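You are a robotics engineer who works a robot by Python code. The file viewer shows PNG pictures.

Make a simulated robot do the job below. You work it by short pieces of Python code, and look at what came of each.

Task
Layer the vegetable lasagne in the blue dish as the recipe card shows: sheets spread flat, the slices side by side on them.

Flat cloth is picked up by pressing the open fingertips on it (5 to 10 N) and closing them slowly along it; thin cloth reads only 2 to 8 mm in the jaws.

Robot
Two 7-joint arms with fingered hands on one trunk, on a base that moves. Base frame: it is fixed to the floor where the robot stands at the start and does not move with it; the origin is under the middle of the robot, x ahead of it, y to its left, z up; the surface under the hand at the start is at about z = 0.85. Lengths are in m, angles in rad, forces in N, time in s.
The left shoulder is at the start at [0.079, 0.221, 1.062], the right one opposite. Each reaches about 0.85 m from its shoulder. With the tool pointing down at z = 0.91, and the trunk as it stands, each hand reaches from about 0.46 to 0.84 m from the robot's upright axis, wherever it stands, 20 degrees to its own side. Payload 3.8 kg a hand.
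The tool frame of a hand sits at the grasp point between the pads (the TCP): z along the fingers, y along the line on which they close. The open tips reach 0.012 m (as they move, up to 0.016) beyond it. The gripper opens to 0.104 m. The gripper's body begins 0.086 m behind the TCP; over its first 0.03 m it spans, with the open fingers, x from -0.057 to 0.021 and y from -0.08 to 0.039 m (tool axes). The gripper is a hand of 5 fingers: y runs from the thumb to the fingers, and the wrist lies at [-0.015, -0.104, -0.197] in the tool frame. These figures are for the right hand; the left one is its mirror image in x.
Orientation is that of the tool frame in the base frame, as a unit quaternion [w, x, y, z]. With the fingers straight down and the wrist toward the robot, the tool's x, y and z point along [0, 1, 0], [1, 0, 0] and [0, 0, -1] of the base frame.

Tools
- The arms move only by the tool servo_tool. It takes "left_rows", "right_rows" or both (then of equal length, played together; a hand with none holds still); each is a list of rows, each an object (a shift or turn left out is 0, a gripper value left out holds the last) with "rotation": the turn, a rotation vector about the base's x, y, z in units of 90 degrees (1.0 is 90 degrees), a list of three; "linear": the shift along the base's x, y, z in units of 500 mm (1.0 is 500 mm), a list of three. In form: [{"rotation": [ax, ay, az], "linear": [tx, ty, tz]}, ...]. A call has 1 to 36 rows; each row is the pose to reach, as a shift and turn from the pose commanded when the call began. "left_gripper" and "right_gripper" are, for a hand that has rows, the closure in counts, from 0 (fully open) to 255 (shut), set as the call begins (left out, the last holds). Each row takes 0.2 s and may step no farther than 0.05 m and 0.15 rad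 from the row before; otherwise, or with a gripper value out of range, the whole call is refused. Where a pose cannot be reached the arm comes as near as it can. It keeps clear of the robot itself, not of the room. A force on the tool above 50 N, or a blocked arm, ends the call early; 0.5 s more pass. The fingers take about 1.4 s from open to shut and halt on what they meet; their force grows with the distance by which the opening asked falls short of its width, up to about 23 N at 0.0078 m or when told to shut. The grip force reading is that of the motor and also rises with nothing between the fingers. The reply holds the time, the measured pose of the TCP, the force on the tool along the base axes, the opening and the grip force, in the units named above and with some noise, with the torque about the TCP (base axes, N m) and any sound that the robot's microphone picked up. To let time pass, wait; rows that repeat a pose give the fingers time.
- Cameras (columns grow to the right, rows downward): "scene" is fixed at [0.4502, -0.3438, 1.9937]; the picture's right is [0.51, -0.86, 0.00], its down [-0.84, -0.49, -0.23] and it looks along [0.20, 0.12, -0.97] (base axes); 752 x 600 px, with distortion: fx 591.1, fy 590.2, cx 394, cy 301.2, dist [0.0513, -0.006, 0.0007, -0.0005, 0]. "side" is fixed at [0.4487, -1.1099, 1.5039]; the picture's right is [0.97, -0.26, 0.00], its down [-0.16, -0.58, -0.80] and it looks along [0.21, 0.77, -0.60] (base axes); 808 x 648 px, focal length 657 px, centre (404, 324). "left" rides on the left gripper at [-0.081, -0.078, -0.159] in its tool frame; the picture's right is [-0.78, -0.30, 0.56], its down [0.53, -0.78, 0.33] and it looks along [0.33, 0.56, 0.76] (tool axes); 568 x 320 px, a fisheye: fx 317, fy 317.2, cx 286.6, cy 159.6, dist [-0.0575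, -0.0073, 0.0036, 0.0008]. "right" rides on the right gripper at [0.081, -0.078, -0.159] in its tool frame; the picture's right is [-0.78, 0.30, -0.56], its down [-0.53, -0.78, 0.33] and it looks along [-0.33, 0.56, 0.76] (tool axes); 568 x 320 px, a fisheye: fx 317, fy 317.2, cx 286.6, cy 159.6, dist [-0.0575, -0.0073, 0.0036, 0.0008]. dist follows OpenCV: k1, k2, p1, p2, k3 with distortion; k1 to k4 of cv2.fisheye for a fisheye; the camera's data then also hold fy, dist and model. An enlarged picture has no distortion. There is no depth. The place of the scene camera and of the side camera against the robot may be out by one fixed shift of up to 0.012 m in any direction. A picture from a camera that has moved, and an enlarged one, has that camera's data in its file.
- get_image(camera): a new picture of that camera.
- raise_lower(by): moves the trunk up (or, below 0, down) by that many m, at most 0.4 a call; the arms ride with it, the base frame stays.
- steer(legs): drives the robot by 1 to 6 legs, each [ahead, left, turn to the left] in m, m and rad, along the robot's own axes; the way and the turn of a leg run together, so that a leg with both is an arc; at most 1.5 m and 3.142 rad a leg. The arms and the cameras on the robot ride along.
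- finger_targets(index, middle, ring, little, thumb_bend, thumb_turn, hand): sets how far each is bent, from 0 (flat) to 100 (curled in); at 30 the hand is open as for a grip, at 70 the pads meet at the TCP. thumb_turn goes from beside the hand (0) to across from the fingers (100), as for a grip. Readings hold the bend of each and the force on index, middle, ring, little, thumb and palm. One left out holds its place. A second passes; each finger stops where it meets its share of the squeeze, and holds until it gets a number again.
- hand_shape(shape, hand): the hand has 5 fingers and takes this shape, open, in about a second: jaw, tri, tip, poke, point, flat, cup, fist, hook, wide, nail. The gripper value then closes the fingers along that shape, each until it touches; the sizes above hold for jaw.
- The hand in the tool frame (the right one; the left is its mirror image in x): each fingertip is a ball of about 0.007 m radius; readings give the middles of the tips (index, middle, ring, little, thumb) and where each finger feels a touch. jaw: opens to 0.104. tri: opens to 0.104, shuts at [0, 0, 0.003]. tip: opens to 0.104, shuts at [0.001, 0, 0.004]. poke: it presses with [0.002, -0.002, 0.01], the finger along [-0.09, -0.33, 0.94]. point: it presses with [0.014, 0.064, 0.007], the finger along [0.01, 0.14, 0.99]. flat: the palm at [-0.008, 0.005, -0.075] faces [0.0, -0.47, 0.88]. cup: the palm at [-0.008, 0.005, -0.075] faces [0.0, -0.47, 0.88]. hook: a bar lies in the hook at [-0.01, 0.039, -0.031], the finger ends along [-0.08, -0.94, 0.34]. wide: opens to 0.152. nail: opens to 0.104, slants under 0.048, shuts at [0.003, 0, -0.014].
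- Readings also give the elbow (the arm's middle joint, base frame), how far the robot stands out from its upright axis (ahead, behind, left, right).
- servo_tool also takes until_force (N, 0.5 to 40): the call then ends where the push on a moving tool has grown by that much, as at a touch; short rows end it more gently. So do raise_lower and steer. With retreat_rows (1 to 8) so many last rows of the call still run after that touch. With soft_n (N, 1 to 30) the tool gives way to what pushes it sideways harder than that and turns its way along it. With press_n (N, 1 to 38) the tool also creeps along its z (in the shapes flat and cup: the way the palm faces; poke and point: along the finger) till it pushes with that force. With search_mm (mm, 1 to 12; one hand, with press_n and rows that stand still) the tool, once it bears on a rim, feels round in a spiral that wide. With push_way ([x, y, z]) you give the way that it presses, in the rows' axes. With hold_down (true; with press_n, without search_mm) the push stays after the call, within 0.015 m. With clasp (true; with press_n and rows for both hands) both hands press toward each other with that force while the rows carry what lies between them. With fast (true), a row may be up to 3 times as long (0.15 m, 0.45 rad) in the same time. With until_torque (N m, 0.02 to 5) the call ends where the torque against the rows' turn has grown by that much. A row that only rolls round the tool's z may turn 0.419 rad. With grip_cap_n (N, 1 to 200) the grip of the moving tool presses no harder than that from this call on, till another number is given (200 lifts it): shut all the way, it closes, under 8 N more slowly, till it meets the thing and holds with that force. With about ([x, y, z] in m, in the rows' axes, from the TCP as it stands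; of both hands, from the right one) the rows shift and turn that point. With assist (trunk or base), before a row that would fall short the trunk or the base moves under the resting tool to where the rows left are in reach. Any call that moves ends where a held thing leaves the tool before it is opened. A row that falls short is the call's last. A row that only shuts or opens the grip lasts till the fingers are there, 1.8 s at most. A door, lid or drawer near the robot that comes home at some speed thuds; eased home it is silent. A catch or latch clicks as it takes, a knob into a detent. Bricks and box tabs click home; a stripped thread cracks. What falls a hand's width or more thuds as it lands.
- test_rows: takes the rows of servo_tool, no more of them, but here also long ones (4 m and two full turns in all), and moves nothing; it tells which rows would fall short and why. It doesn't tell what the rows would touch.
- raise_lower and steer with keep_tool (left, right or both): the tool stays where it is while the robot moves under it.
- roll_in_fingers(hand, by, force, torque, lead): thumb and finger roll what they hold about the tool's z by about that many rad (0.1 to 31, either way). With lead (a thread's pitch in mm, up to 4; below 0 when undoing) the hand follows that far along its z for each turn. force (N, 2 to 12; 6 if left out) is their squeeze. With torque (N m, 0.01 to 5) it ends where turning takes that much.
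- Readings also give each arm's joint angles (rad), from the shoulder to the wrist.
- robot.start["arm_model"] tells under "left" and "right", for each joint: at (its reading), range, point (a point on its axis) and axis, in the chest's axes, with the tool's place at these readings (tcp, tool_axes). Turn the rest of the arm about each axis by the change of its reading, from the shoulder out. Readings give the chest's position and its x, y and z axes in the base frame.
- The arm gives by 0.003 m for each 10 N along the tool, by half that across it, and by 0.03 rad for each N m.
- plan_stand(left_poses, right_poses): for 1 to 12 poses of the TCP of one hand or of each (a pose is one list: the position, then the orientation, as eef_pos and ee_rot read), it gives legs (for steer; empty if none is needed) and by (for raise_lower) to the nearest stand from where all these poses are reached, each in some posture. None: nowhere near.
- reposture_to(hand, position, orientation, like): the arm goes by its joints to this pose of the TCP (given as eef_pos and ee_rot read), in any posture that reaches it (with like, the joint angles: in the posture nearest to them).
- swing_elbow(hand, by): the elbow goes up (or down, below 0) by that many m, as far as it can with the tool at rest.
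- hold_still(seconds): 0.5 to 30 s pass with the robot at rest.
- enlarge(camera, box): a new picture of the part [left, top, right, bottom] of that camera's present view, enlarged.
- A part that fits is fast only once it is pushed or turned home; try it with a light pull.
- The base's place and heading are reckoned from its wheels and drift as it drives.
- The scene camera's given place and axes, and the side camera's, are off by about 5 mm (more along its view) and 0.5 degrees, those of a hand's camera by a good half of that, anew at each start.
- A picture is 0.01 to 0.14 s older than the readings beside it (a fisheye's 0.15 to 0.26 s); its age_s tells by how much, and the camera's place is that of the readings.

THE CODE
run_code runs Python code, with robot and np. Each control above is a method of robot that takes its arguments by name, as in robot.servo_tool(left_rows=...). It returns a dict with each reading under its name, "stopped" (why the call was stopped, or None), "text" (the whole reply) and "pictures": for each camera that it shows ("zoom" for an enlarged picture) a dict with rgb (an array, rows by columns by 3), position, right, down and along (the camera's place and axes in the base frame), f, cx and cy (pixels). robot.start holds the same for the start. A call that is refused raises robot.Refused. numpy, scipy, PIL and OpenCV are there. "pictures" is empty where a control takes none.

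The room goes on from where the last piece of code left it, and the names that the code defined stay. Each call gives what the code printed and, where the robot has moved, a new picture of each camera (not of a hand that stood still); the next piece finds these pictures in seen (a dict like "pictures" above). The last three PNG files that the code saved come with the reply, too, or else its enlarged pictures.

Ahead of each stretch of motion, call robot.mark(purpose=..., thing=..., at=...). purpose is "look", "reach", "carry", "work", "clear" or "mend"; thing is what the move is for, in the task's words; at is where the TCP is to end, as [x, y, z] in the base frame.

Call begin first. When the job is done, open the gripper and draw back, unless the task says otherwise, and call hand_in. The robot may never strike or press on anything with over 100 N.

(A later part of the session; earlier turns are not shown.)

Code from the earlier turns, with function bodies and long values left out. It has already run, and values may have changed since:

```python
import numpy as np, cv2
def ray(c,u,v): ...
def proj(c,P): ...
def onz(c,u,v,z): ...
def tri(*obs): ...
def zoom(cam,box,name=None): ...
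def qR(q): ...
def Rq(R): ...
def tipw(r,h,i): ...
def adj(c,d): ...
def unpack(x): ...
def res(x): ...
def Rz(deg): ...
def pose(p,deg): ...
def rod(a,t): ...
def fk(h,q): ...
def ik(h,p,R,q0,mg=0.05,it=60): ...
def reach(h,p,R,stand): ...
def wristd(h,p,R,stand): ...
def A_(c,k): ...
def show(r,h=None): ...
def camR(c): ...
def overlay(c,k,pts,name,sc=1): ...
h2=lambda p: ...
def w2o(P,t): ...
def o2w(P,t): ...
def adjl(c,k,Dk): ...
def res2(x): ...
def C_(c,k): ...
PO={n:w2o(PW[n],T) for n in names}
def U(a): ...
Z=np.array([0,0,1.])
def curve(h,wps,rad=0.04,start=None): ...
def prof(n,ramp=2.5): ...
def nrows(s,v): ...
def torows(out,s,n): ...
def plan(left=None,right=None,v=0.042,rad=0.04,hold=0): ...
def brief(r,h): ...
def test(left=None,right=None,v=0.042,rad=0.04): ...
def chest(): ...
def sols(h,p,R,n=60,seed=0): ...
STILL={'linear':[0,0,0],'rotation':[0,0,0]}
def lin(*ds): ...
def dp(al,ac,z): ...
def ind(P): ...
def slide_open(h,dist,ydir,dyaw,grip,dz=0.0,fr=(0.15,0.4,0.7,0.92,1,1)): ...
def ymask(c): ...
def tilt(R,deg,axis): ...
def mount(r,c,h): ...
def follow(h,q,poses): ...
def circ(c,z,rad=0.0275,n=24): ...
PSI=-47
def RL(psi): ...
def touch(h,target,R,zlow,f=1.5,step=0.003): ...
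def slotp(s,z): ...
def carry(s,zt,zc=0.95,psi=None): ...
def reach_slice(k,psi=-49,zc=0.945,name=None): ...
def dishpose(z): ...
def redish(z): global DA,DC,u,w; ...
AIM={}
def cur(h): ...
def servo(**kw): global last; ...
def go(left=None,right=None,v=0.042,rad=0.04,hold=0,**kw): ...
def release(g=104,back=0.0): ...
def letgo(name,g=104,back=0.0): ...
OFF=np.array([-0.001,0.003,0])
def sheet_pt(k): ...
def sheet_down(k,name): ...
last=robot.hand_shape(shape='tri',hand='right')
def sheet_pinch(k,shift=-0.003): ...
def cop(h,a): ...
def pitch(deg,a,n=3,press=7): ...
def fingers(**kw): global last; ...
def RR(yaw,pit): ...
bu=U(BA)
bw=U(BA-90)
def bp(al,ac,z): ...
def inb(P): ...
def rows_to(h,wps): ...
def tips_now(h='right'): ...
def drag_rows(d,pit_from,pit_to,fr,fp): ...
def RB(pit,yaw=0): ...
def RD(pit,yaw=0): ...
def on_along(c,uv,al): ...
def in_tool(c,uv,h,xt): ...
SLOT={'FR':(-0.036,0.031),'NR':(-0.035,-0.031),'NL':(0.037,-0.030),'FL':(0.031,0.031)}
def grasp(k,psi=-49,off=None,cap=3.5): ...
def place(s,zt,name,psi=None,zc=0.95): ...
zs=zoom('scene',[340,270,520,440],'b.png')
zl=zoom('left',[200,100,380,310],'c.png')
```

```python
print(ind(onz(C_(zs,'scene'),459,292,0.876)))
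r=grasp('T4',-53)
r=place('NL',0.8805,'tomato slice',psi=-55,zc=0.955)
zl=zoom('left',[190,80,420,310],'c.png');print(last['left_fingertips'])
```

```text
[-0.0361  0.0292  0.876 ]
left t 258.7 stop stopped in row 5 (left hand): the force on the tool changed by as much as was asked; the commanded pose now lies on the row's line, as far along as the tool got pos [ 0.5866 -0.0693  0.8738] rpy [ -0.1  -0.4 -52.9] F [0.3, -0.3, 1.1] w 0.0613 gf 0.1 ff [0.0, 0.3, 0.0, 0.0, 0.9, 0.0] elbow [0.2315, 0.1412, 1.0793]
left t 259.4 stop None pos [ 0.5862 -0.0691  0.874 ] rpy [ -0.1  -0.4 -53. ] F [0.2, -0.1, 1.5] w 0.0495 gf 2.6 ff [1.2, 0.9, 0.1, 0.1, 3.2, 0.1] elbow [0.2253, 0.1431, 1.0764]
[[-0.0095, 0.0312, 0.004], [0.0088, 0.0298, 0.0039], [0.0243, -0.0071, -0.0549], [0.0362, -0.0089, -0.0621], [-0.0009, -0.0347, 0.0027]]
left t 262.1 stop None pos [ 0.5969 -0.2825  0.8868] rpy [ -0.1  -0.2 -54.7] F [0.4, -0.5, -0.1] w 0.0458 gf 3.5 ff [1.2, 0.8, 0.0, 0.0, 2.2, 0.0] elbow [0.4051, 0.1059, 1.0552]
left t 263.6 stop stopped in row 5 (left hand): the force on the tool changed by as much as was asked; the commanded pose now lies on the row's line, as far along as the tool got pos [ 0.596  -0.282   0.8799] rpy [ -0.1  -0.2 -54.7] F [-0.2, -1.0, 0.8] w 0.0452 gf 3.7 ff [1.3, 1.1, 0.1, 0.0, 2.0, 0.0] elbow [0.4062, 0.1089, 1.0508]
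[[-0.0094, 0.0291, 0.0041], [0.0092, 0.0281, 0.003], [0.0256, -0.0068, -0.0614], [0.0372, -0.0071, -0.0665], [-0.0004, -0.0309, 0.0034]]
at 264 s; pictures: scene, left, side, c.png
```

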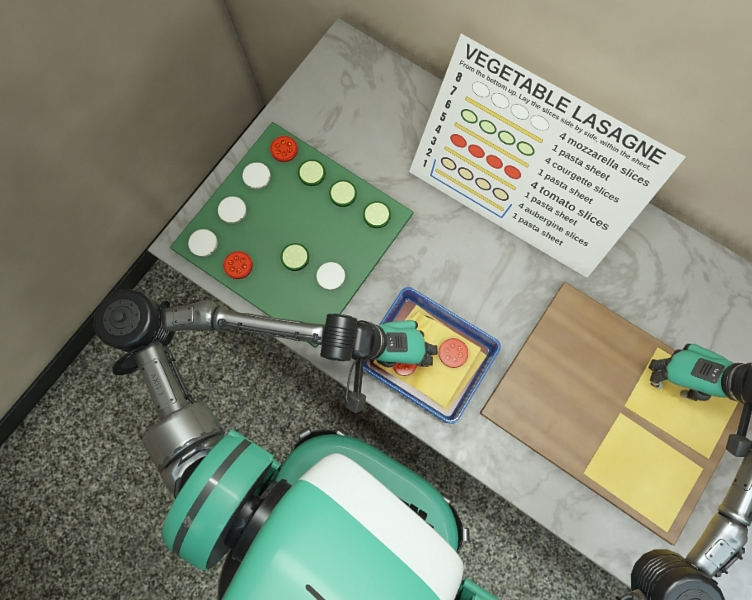

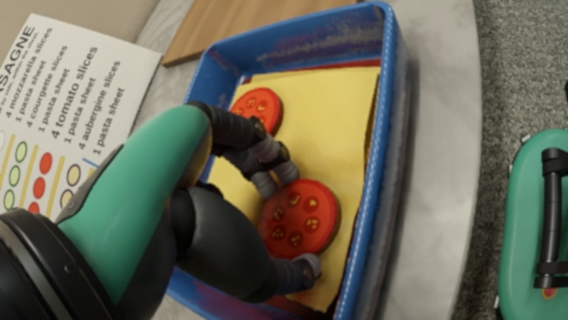

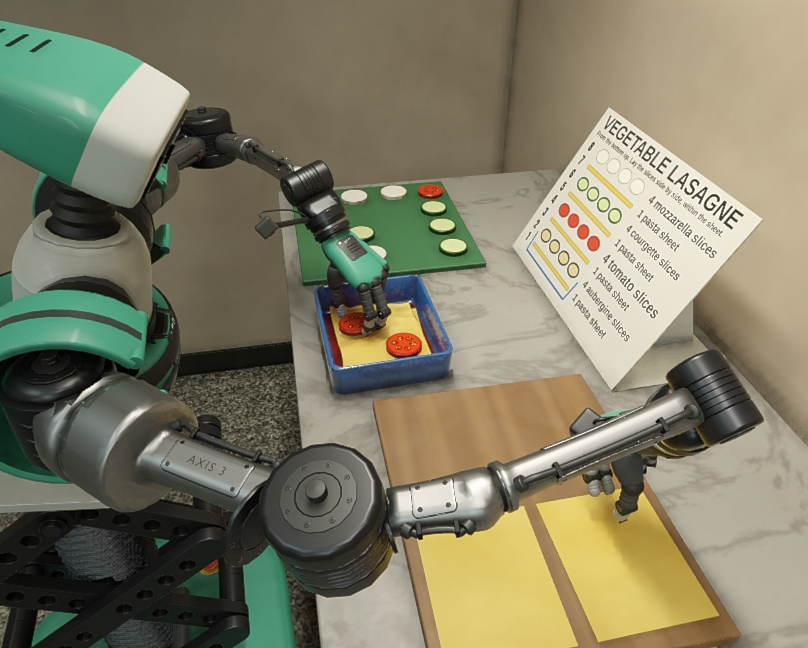

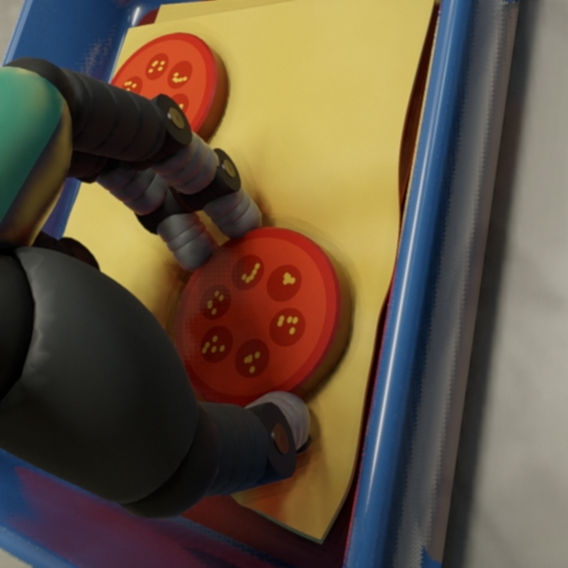

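```python
r=letgo('tomato slice')
def reach_wp(k,psi,zc=0.955):
    p,R=cur('left');t=PO[k]+OFF
    return [(np.r_[p[:2],zc],R),(np.r_[t[:2],zc-0.01],RL(psi)),(np.r_[t[:2],0.886],RL(psi)),(np.r_[t[:2],0.872],RL(psi))]
for psi in (-30,-15,0,15,30):
    print(psi,robot.test_rows(left_rows=rows_to('left',reach_wp('T1',psi)))['text'].split('\n')[0][:300])
```

```text
left t 265.4 stop None pos [ 0.5976 -0.2821  0.8849] rpy [  0.   -0.4 -54.7] F [-0.5, 0.0, 0.0] w 0.0614 gf 0.1 ff [0.0, 0.1, 0.0, 0.0, 0.0, 0.0] elbow [0.4042, 0.1093, 1.0501]
-30 left hand would fall short: row 2 (row 2: the arm is stretched; short by 0.003 m and 0.0 rad; another posture of the arm reaches the last pose; with assist the robot looks for a place from which the rows are in reach)
-15 every row is in reach
0 every row is in reach
15 every row is in reach
30 every row is in reach
at 265 s; pictures: scene, left, side
```

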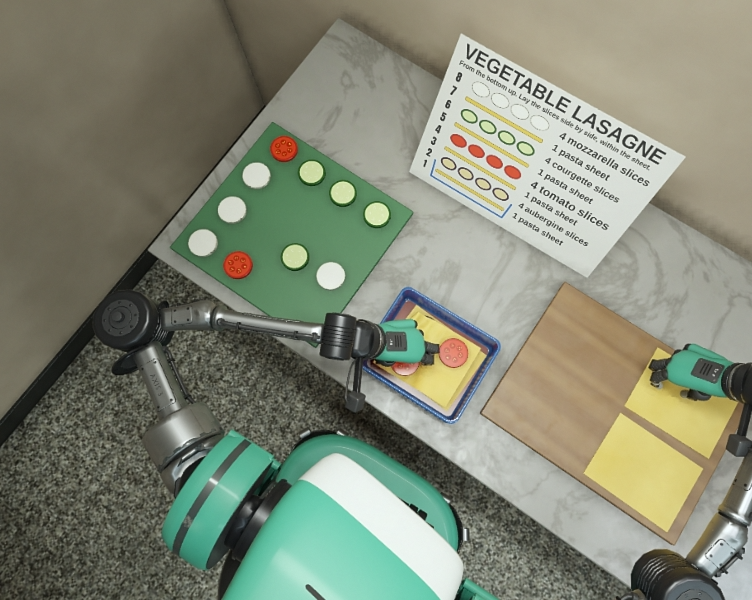

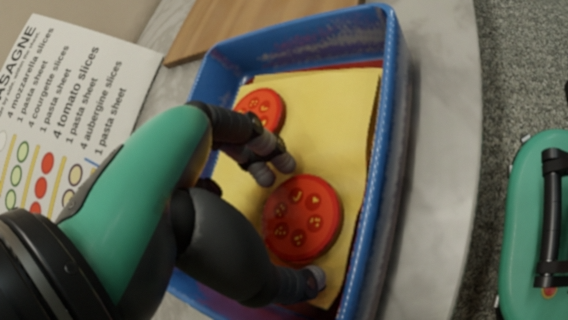

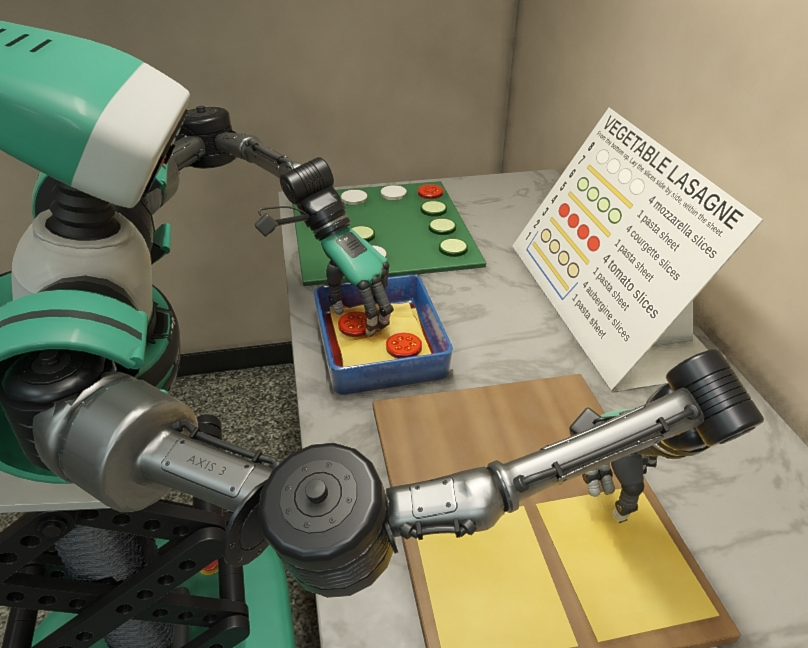

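```python
r=reach_slice('T1',10,0.955,'tomato slice')
zs=zoom('scene',[340,270,520,440],'b.png');zl=zoom('left',[200,100,380,310],'c.png')
```

```text
left t 269.6 stop None pos [0.8433 0.1582 0.8846] rpy [-0.1 -0.2  9.7] F [0.1, 0.2, 0.0] w 0.0614 gf 0.1 ff [0.0, 0.0, 0.1, 0.0, 0.1, 0.0] elbow [0.4117, 0.1017, 1.0503]
at 270 s; pictures: scene, left, side, b.png, c.png
```

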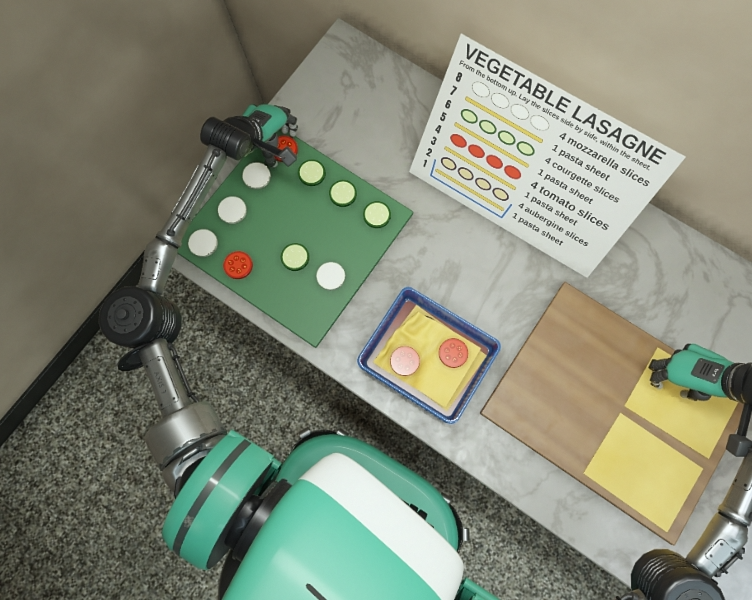

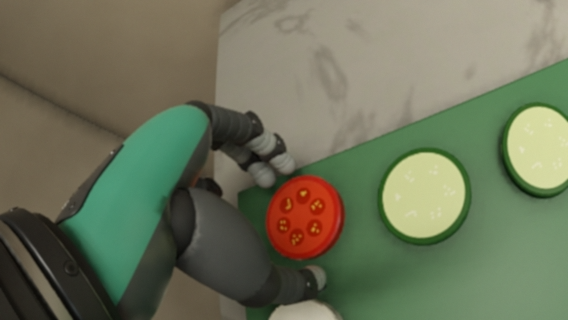

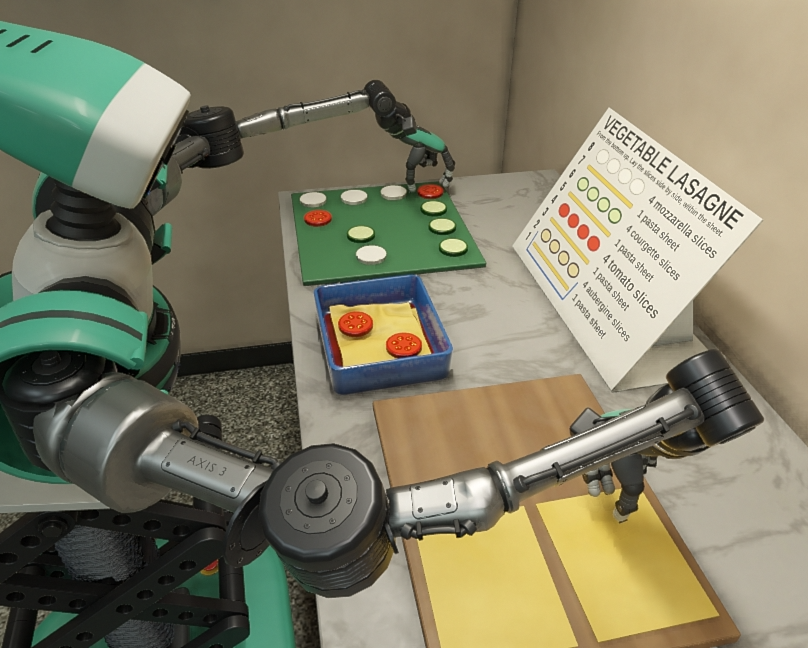

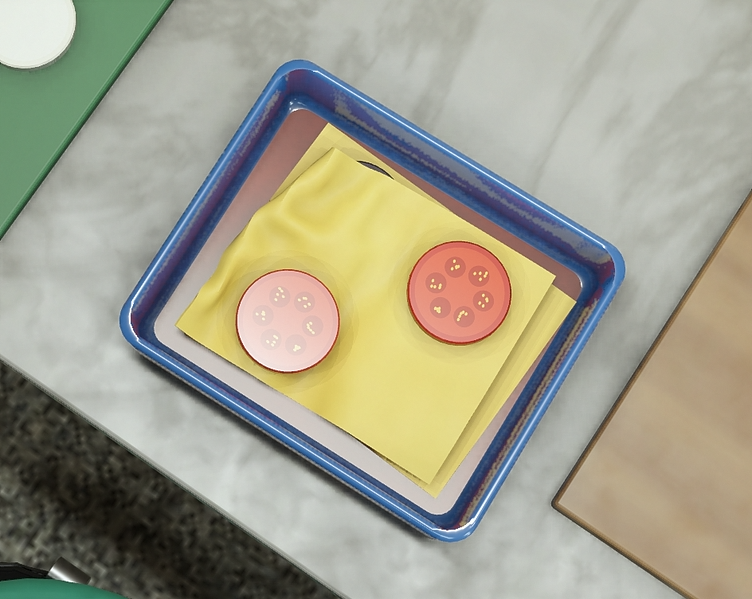

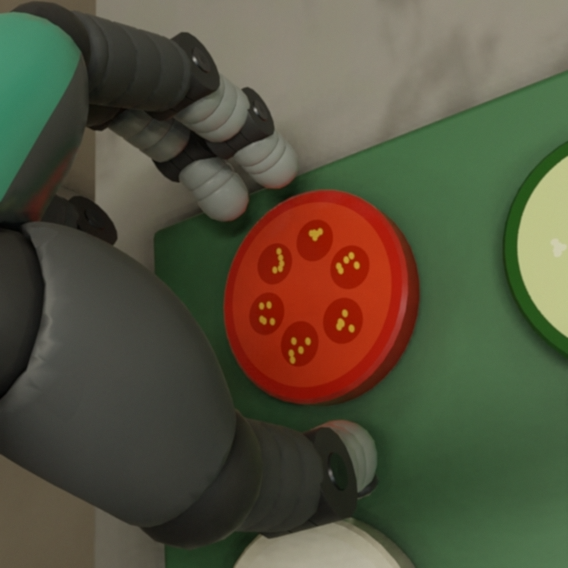

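```python
print('NL',ind(onz(C_(zs,'scene'),288,320,0.876)))
q=onz(C_(zl,'left'),309,292,0.871);print(q,PO['T1']+OFF,cur('left')[0])
off=np.r_[(q-PO['T1'])[:2],0];print(off)
assert np.linalg.norm(off-OFF)<0.007
r=grasp('T1',10,off=(off*0.8+OFF*0.2))
SLOT['FL']=(0.031,0.032)
r=place('FL',0.8805,'tomato slice',psi=-58,zc=0.955)
zl=zoom('left',[190,80,420,310],'c.png');print(last['left_fingertips'])
```

```text
NL [ 0.0336 -0.0323  0.876 ]
[0.848  0.1577 0.871 ] [0.8463 0.1558 0.8743] [0.8463 0.1558 0.886 ]
[0.0007 0.0048 0.    ]
left t 271.1 stop stopped in row 5 (left hand): the force on the tool changed by as much as was asked; the commanded pose now lies on the row's line, as far along as the tool got pos [0.8446 0.1592 0.8741] rpy [-0.1 -0.2  9.7] F [-0.8, -0.2, 1.7] w 0.0614 gf 0.0 ff [0.1, 0.3, 0.0, 0.0, 0.8, 0.0] elbow [0.4156, 0.1025, 1.051]
left t 271.8 stop None pos [0.8462 0.1585 0.8737] rpy [-0.  -0.2  9.7] F [0.2, -0.5, 2.1] w 0.0499 gf 2.2 ff [1.2, 0.8, 0.1, 0.1, 3.3, 0.0] elbow [0.4156, 0.1025, 1.051]
[[-0.009, 0.0296, 0.0039], [0.0087, 0.0297, 0.0037], [0.0243, -0.0071, -0.0546], [0.0358, -0.0079, -0.0624], [-0.0006, -0.0354, 0.0026]]
left t 276.0 stop None pos [ 0.659  -0.2873  0.8883] rpy [  0.2  -0.4 -57.8] F [-0.2, 0.1, 0.3] w 0.0423 gf 3.7 ff [1.6, 1.0, 0.0, 0.1, 2.6, 0.0] elbow [0.4377, 0.0852, 1.0387]
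left t 277.5 stop stopped in row 5 (left hand): the force on the tool changed by as much as was asked; the commanded pose now lies on the row's line, as far along as the tool got pos [ 0.6594 -0.2871  0.8798] rpy [  0.2  -0.4 -57.7] F [-0.3, -0.8, 0.8] w 0.043 gf 2.8 ff [2.2, 1.4, 0.0, 0.0, 3.3, 0.0] elbow [0.4401, 0.0846, 1.0397]
[[-0.0091, 0.027, 0.0038], [0.0079, 0.0267, 0.0026], [0.0245, -0.0054, -0.0604], [0.0363, -0.0071, -0.0668], [0.0003, -0.0298, 0.003]]
at 278 s; pictures: scene, left, side, c.png
```

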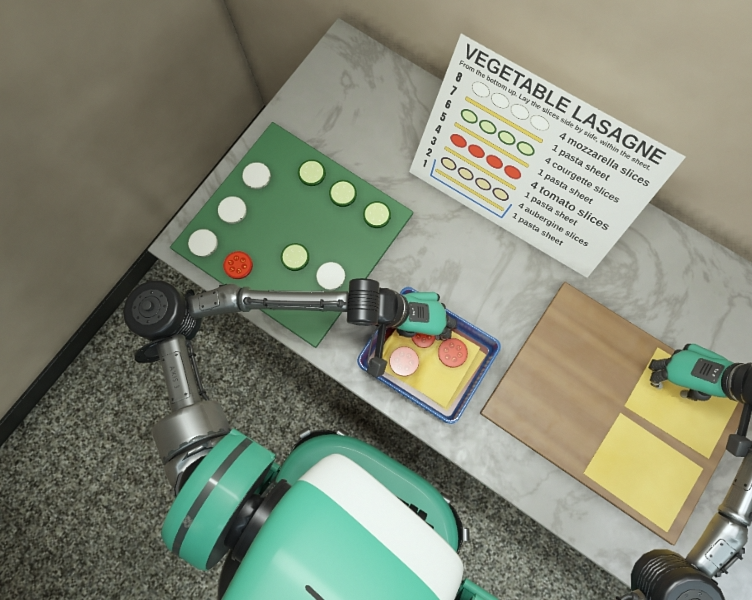

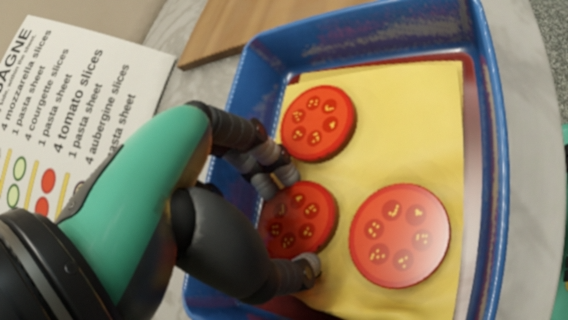

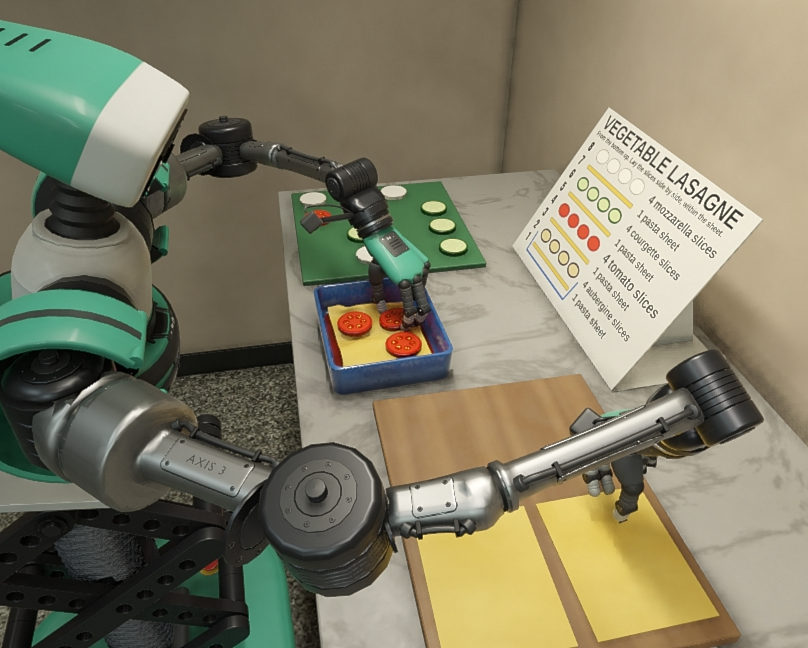

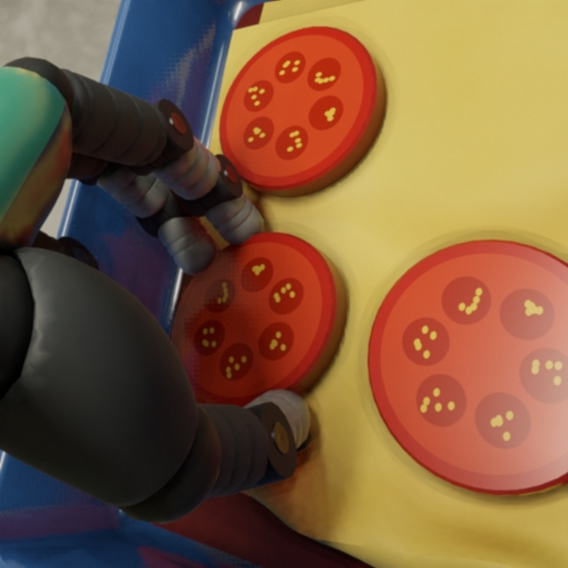

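```python
r=letgo('tomato slice',g=112,back=0.002)
p,R=cur('left');t=PO['T2']+OFF
robot.mark(purpose='reach',thing='tomato slice',at=[float(t[0]),float(t[1]),0.874])
def reach_slice(k,psi=-49,zc=0.945,name=None,g=104):
    p,R=cur('left');t=PO[k]+OFF
    robot.mark(purpose='reach',thing=name or k,at=[float(t[0]),float(t[1]),0.874])
    return go(left=[(np.r_[p[:2],zc],R),(np.r_[t[:2],zc-0.01],RL(psi)),(np.r_[t[:2],0.886],RL(psi))],v=0.04,rad=0.035,left_gripper=g)
r=reach_slice('T2',-49,0.955,'tomato slice',g=100)
zs=zoom('scene',[340,270,520,440],'b.png');zl=zoom('left',[200,100,380,310],'c.png')
```

```text
left t 278.8 stop None pos [ 0.6583 -0.2859  0.8856] rpy [  0.2  -0.4 -57.7] F [-1.2, 0.8, 0.5] w 0.0574 gf 0.0 ff [0.1, 0.0, 0.0, 0.0, 0.0, 0.0] elbow [0.4353, 0.0873, 1.0406]
left t 282.3 stop None pos [0.5916 0.0972 0.8853] rpy [ -0.3  -0.  -49. ] F [-0.1, 0.8, 0.8] w 0.0618 gf 0.2 ff [0.1, 0.0, 0.1, 0.1, 0.0, 0.0] elbow [0.2096, 0.1374, 1.0846]
at 282 s; pictures: scene, left, side, b.png, c.png
```

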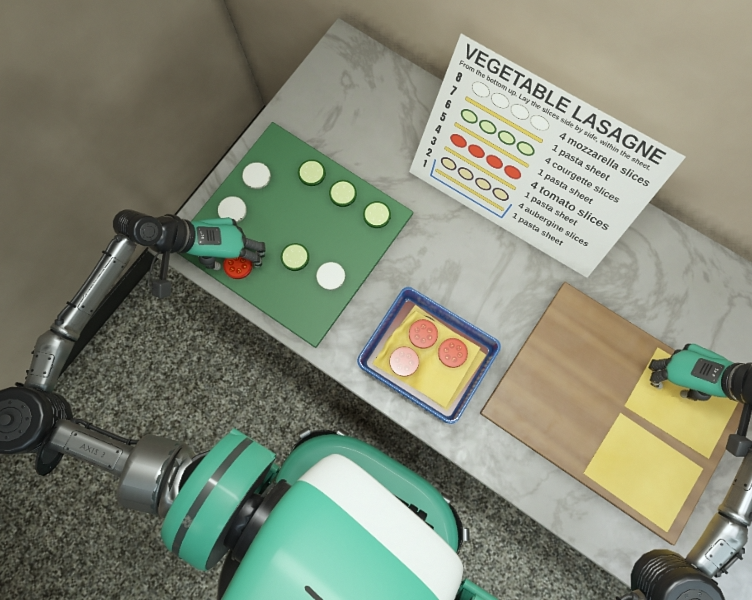

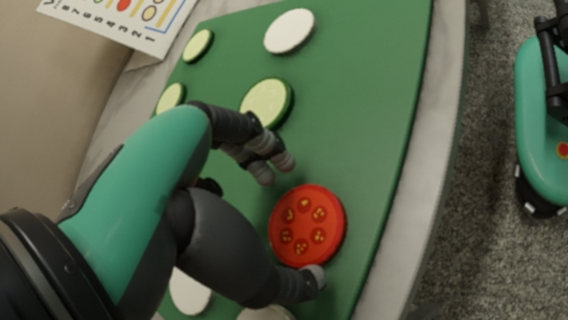

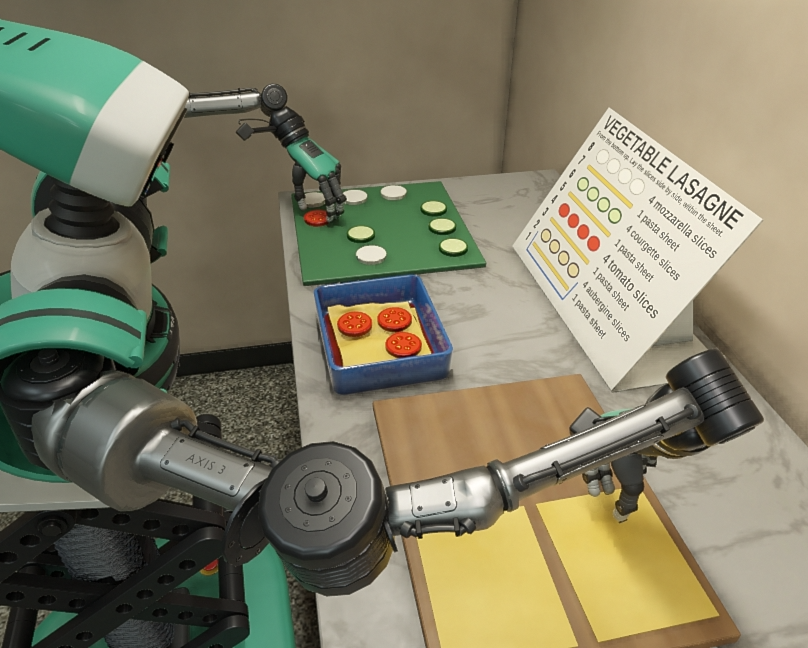

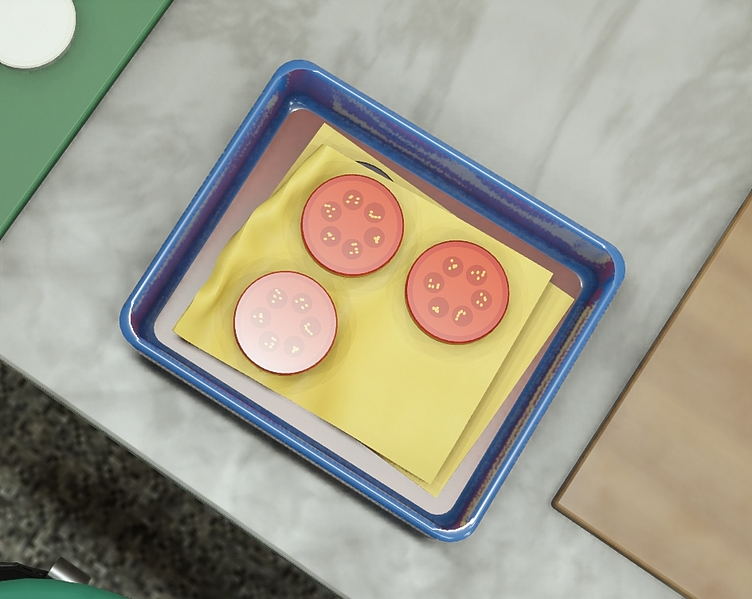

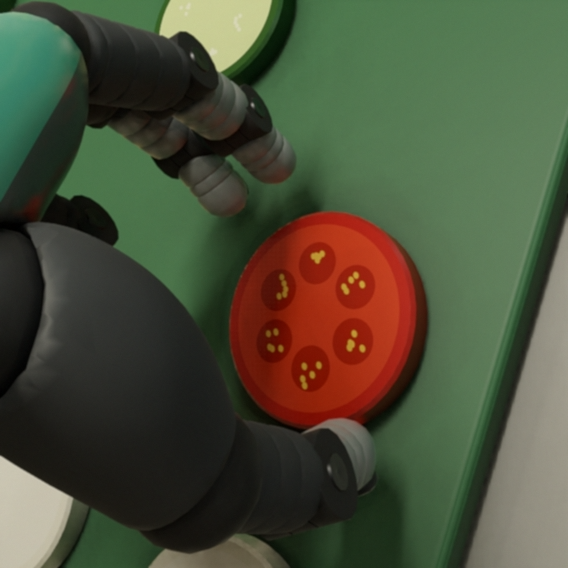

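```python
c=C_(zs,'scene');print([ind(onz(c,*uv,0.876)).round(4) for uv in [(285,322),(352,225),(457,291)]])
def refine(k,uv):
    q=onz(C_(zl,'left'),*uv,0.871);off=np.r_[(q-PO[k])[:2],0];print('off',off.round(4));assert np.linalg.norm(off-OFF)<0.007
    return off*0.8+OFF*0.2
r=grasp('T2',-49,off=refine('T2',(316,317)))
SLOT['NR']=(-0.033,-0.0305)
r=place('NR',0.8795,'tomato slice',psi=-53,zc=0.955)
zl=zoom('left',[190,80,420,310],'c.png');print(last['left_fingertips'])
```

```text
[array([ 0.0344, -0.0341,  0.876 ]), array([0.0315, 0.0298, 0.876 ]), array([-0.0349,  0.0291,  0.876 ])]
off [0.0003 0.0022 0.    ]
left t 283.8 stop stopped in row 5 (left hand): the force on the tool changed by as much as was asked; the commanded pose now lies on the row's line, as far along as the tool got pos [0.5926 0.0955 0.8746] rpy [ -0.3  -0.  -49. ] F [-0.2, -0.2, -0.2] w 0.0616 gf 0.0 ff [0.0, 0.0, 0.1, 0.0, 0.0, 0.1] elbow [0.2052, 0.1373, 1.0877]
left t 285.0 stop None pos [0.5927 0.0955 0.8746] rpy [ -0.1  -0.1 -49. ] F [-0.2, 0.5, 0.5] w 0.0485 gf 3.9 ff [0.8, 1.9, 0.0, 0.1, 2.3, 0.0] elbow [0.2101, 0.1394, 1.0867]
[[-0.0092, 0.0318, 0.0045], [0.0092, 0.0321, 0.0043], [0.0249, -0.0071, -0.0589], [0.0358, -0.0071, -0.0642], [-0.0003, -0.032, 0.0033]]
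left t 288.8 stop None pos [ 0.5929 -0.3509  0.8869] rpy [ -0.3  -0.4 -52.8] F [-0.4, -0.2, 0.4] w 0.0465 gf 2.9 ff [0.9, 1.1, 0.0, 0.1, 1.9, 0.0] elbow [0.4684, 0.0599, 1.0283]
left t 290.2 stop stopped in row 5 (left hand): the force on the tool changed by as much as was asked; the commanded pose now lies on the row's line, as far along as the tool got pos [ 0.5942 -0.3499  0.879 ] rpy [ -0.3  -0.4 -52.8] F [0.0, -0.2, 0.6] w 0.0466 gf 3.9 ff [0.9, 1.5, 0.0, 0.1, 2.1, 0.1] elbow [0.4668, 0.0596, 1.0261]
[[-0.0082, 0.0292, 0.0028], [0.0088, 0.0299, 0.0034], [0.0244, -0.0058, -0.0607], [0.0375, -0.007, -0.0662], [-0.0001, -0.0297, 0.0014]]
at 290 s; pictures: scene, left, side, c.png
```

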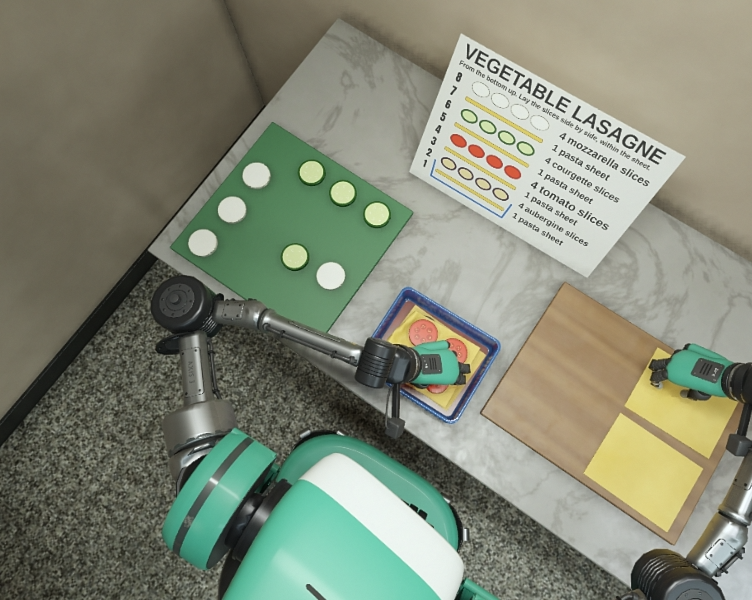

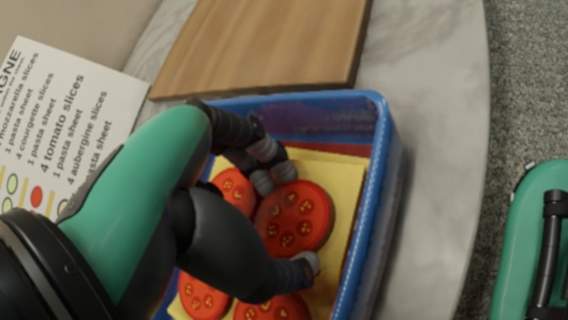

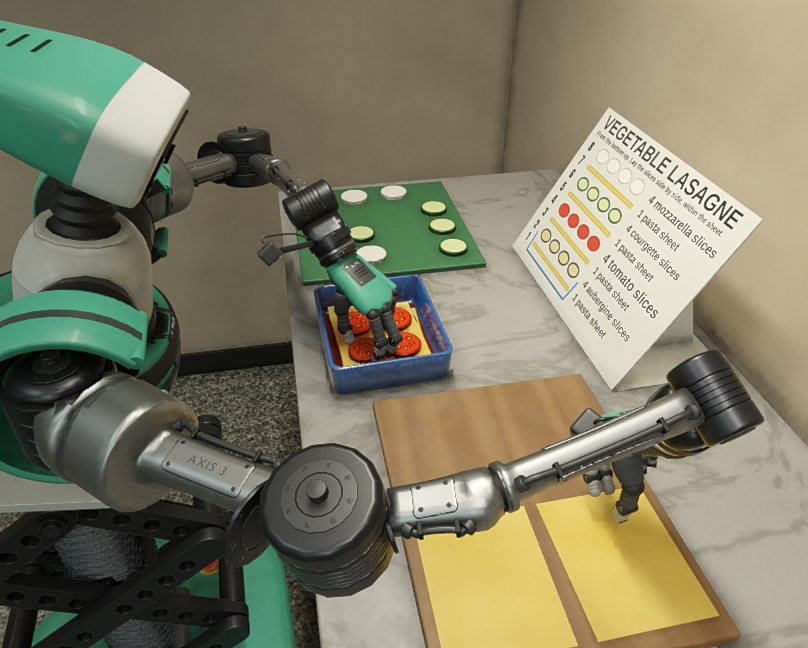

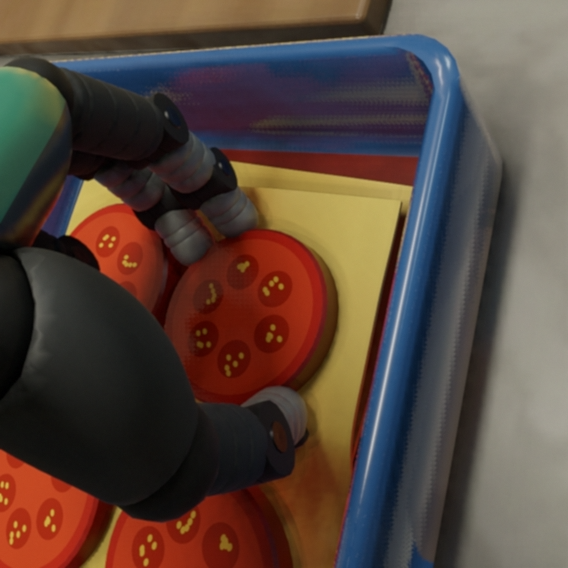

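```python
zr=zoom('right',[170,90,400,320],'c.png')
r=letgo('tomato slice',g=108)
p,R=cur('left');t=PO['C3']+OFF
robot.mark(purpose='reach',thing='third pasta sheet',at=[float(x) for x in bp(-0.252,0.012,0.881)])
r=go(left=[(np.r_[p[:2],0.96],R),(np.r_[t[:2],0.965],RL(-53))],right=[(bp(-0.252,0.012,0.889),RB(-10,0.9))],v=0.04,rad=0.035,left_gripper=100)
zs=zoom('scene',[340,270,520,440],'b.png');zr=zoom('right',[170,90,400,320],'c.png');redish(zs)
```

```text
left t 292.0 stop None pos [ 0.5953 -0.3512  0.883 ] rpy [ -0.3  -0.4 -52.8] F [0.8, 0.7, -0.5] w 0.0583 gf 0.0 ff [0.0, 0.1, 0.1, 0.0, 0.1, 0.0] elbow [0.4679, 0.0594, 1.028]
left t 295.4 stop None pos [0.6635 0.0125 0.9679] rpy [  0.3  -0.5 -53.3] F [0.2, 0.5, 0.0] w 0.0613 gf 0.2 ff [0.1, 0.0, 0.0, 0.0, 0.1, 0.0] elbow [0.2974, 0.1414, 1.0728]
right t 295.4 stop None pos [ 0.7946 -0.72    0.8891] rpy [ 0.1 10.2 87.2] F [-0.2, 0.2, 0.3] w 0.0264 gf 0.1 ff [0.1, 0.0, 0.0, 0.0, 0.1, 0.1] elbow [0.476, -0.7886, 1.0628]
dish [ 0.6266 -0.3184  0.    ] 88.6 (213.98060607910156, 179.53883361816406)
at 295 s; pictures: scene, right, left, side, b.png, c.png
```

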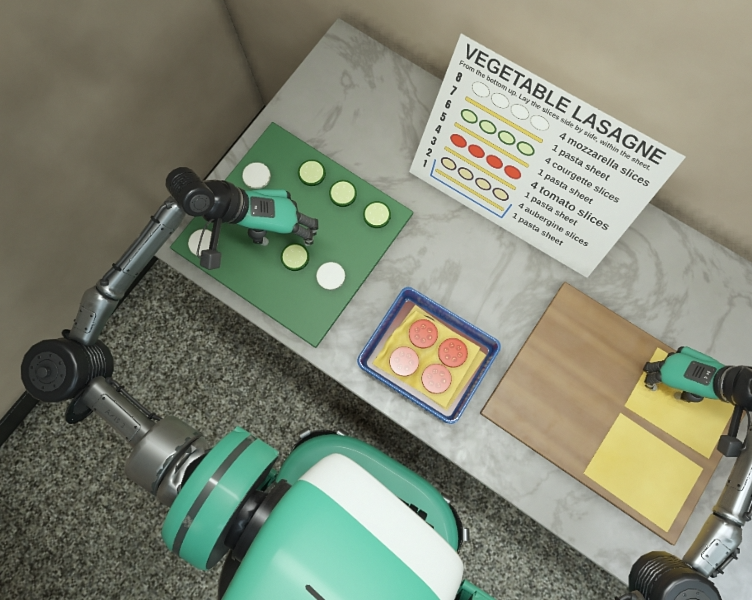

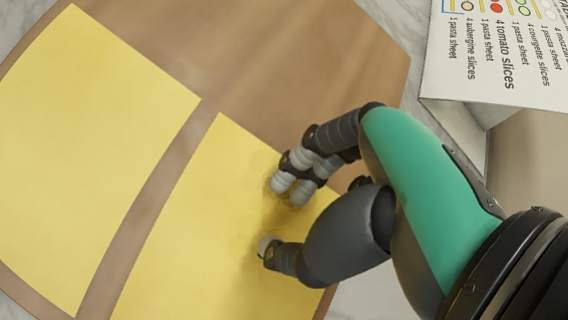

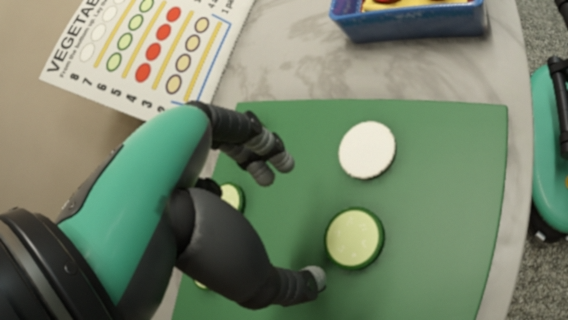

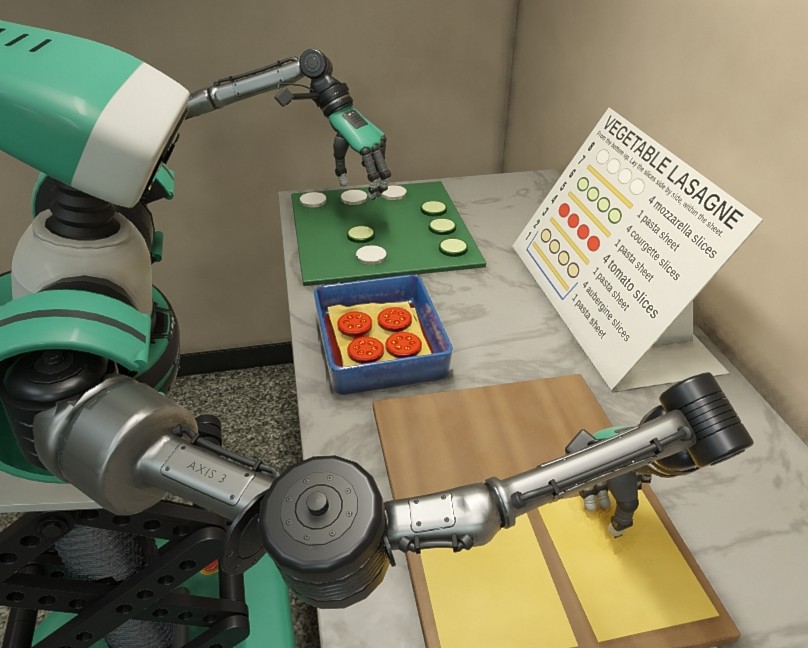

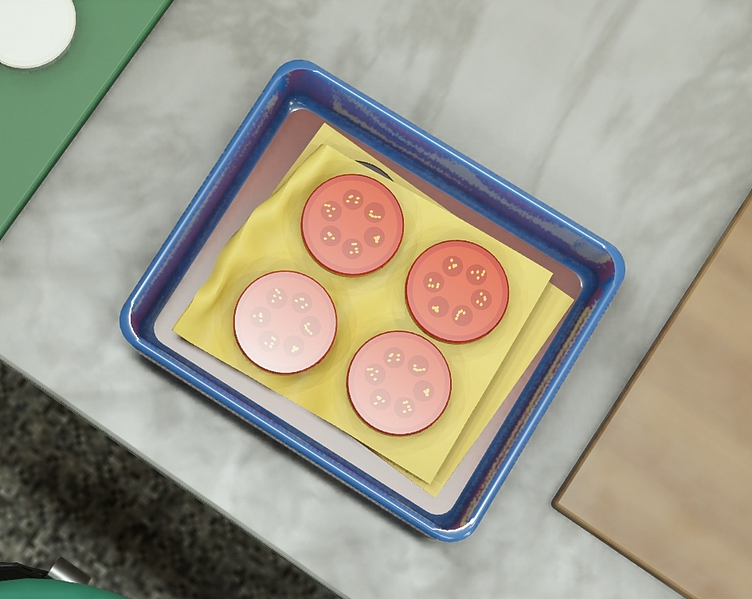

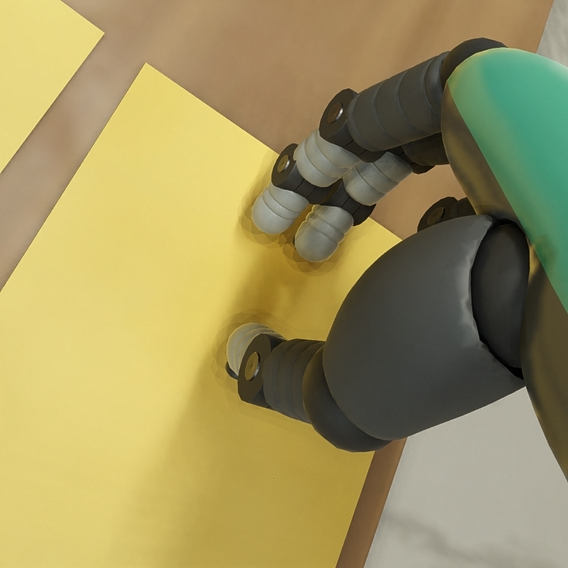

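```python
c=C_(zs,'scene');print([ind(onz(c,*uv,0.876)).round(4) for uv in [(285,322),(352,225),(457,291),(399,382)]],[ind(onz(c,*uv,0.868)).round(4) for uv in [(173,329),(325,144),(552,273),(426,485)]])
cr=C_(zr,'right');e1,e2=inb(onz(cr,146,63,0.8687)),inb(onz(cr,400,238,0.8687));print(e1,e2)
def ease(n):
    s=np.linspace(0,1,n+1)[1:];v=np.minimum(1,np.minimum(s-0.5/n,1-s+0.5/n)*n/2.5);return np.cumsum(v)/v.sum()
r=touch('right',bp(-0.252,0.012,0),RB(-10,0.9),0.877,f=2.5,step=0.003)
f=inb((tipw(last,'right',0)+tipw(last,'right',1))/2);print('fingers',f)
assert 0.872<f[2]<0.8785
robot.mark(purpose='work',thing='third pasta sheet',at=[float(x) for x in bp(-0.022,0.009,0.885)])
AIM.pop('right',None)
d=bu*(-0.005-f[0])+bw*(0.009-f[1]);fr=ease(14)
r=servo(right_rows=drag_rows(d,-10,-18,fr,fr),press_n=3,push_way=[0,0,-1],about=[float(x) for x in (bu*0.019-Z*0.0075)])
print([inb(tipw(last,'right',i)).round(4) for i in (0,1,4)])
z2=zoom('scene',[500,270,640,410],'a.png');zr=zoom('right',[150,80,380,310],'c.png');zd=zoom('side',[460,340,640,490],'b.png')
```

```text
[array([ 0.0344, -0.034 ,  0.876 ]), array([0.0315, 0.0299, 0.876 ]), array([-0.0349,  0.0291,  0.876 ]), array([-0.0337, -0.029 ,  0.876 ])] [array([ 0.0839, -0.0682,  0.868 ]), array([0.068, 0.062, 0.868]), array([-0.0735,  0.0663,  0.868 ]), array([-0.0739, -0.0669,  0.868 ])]
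[-0.2096 -0.0542  0.8687] [-0.2072  0.0576  0.8687]
right t 296.9 stop stopped in row 5 (right hand): the force on the tool changed by as much as was asked; the commanded pose now lies on the row's line, as far along as the tool got pos [ 0.7954 -0.7184  0.882 ] rpy [-0.  10.1 87.2] F [-0.1, 0.8, 1.5] w 0.0273 gf 0.0 ff [0.0, 0.1, 0.1, 0.1, 0.0, 0.0] elbow [0.4789, -0.789, 1.0563]
fingers [-0.2309  0.0112  0.8739]
right t 300.2 stop None pos [ 0.8073 -0.4943  0.8855] rpy [-0.1 18.  87.2] F [0.0, -2.4, 3.3] w 0.029 gf 0.0 ff [0.0, 0.1, 0.0, 0.1, 0.0, 0.1] elbow [0.5369, -0.6964, 1.0532]
[array([-0.0058, -0.001 ,  0.8747]), array([-0.0072,  0.0173,  0.8746]), array([-0.0484,  0.0097,  0.8897])]
at 300 s; pictures: scene, right, side, a.png, c.png, b.png
```

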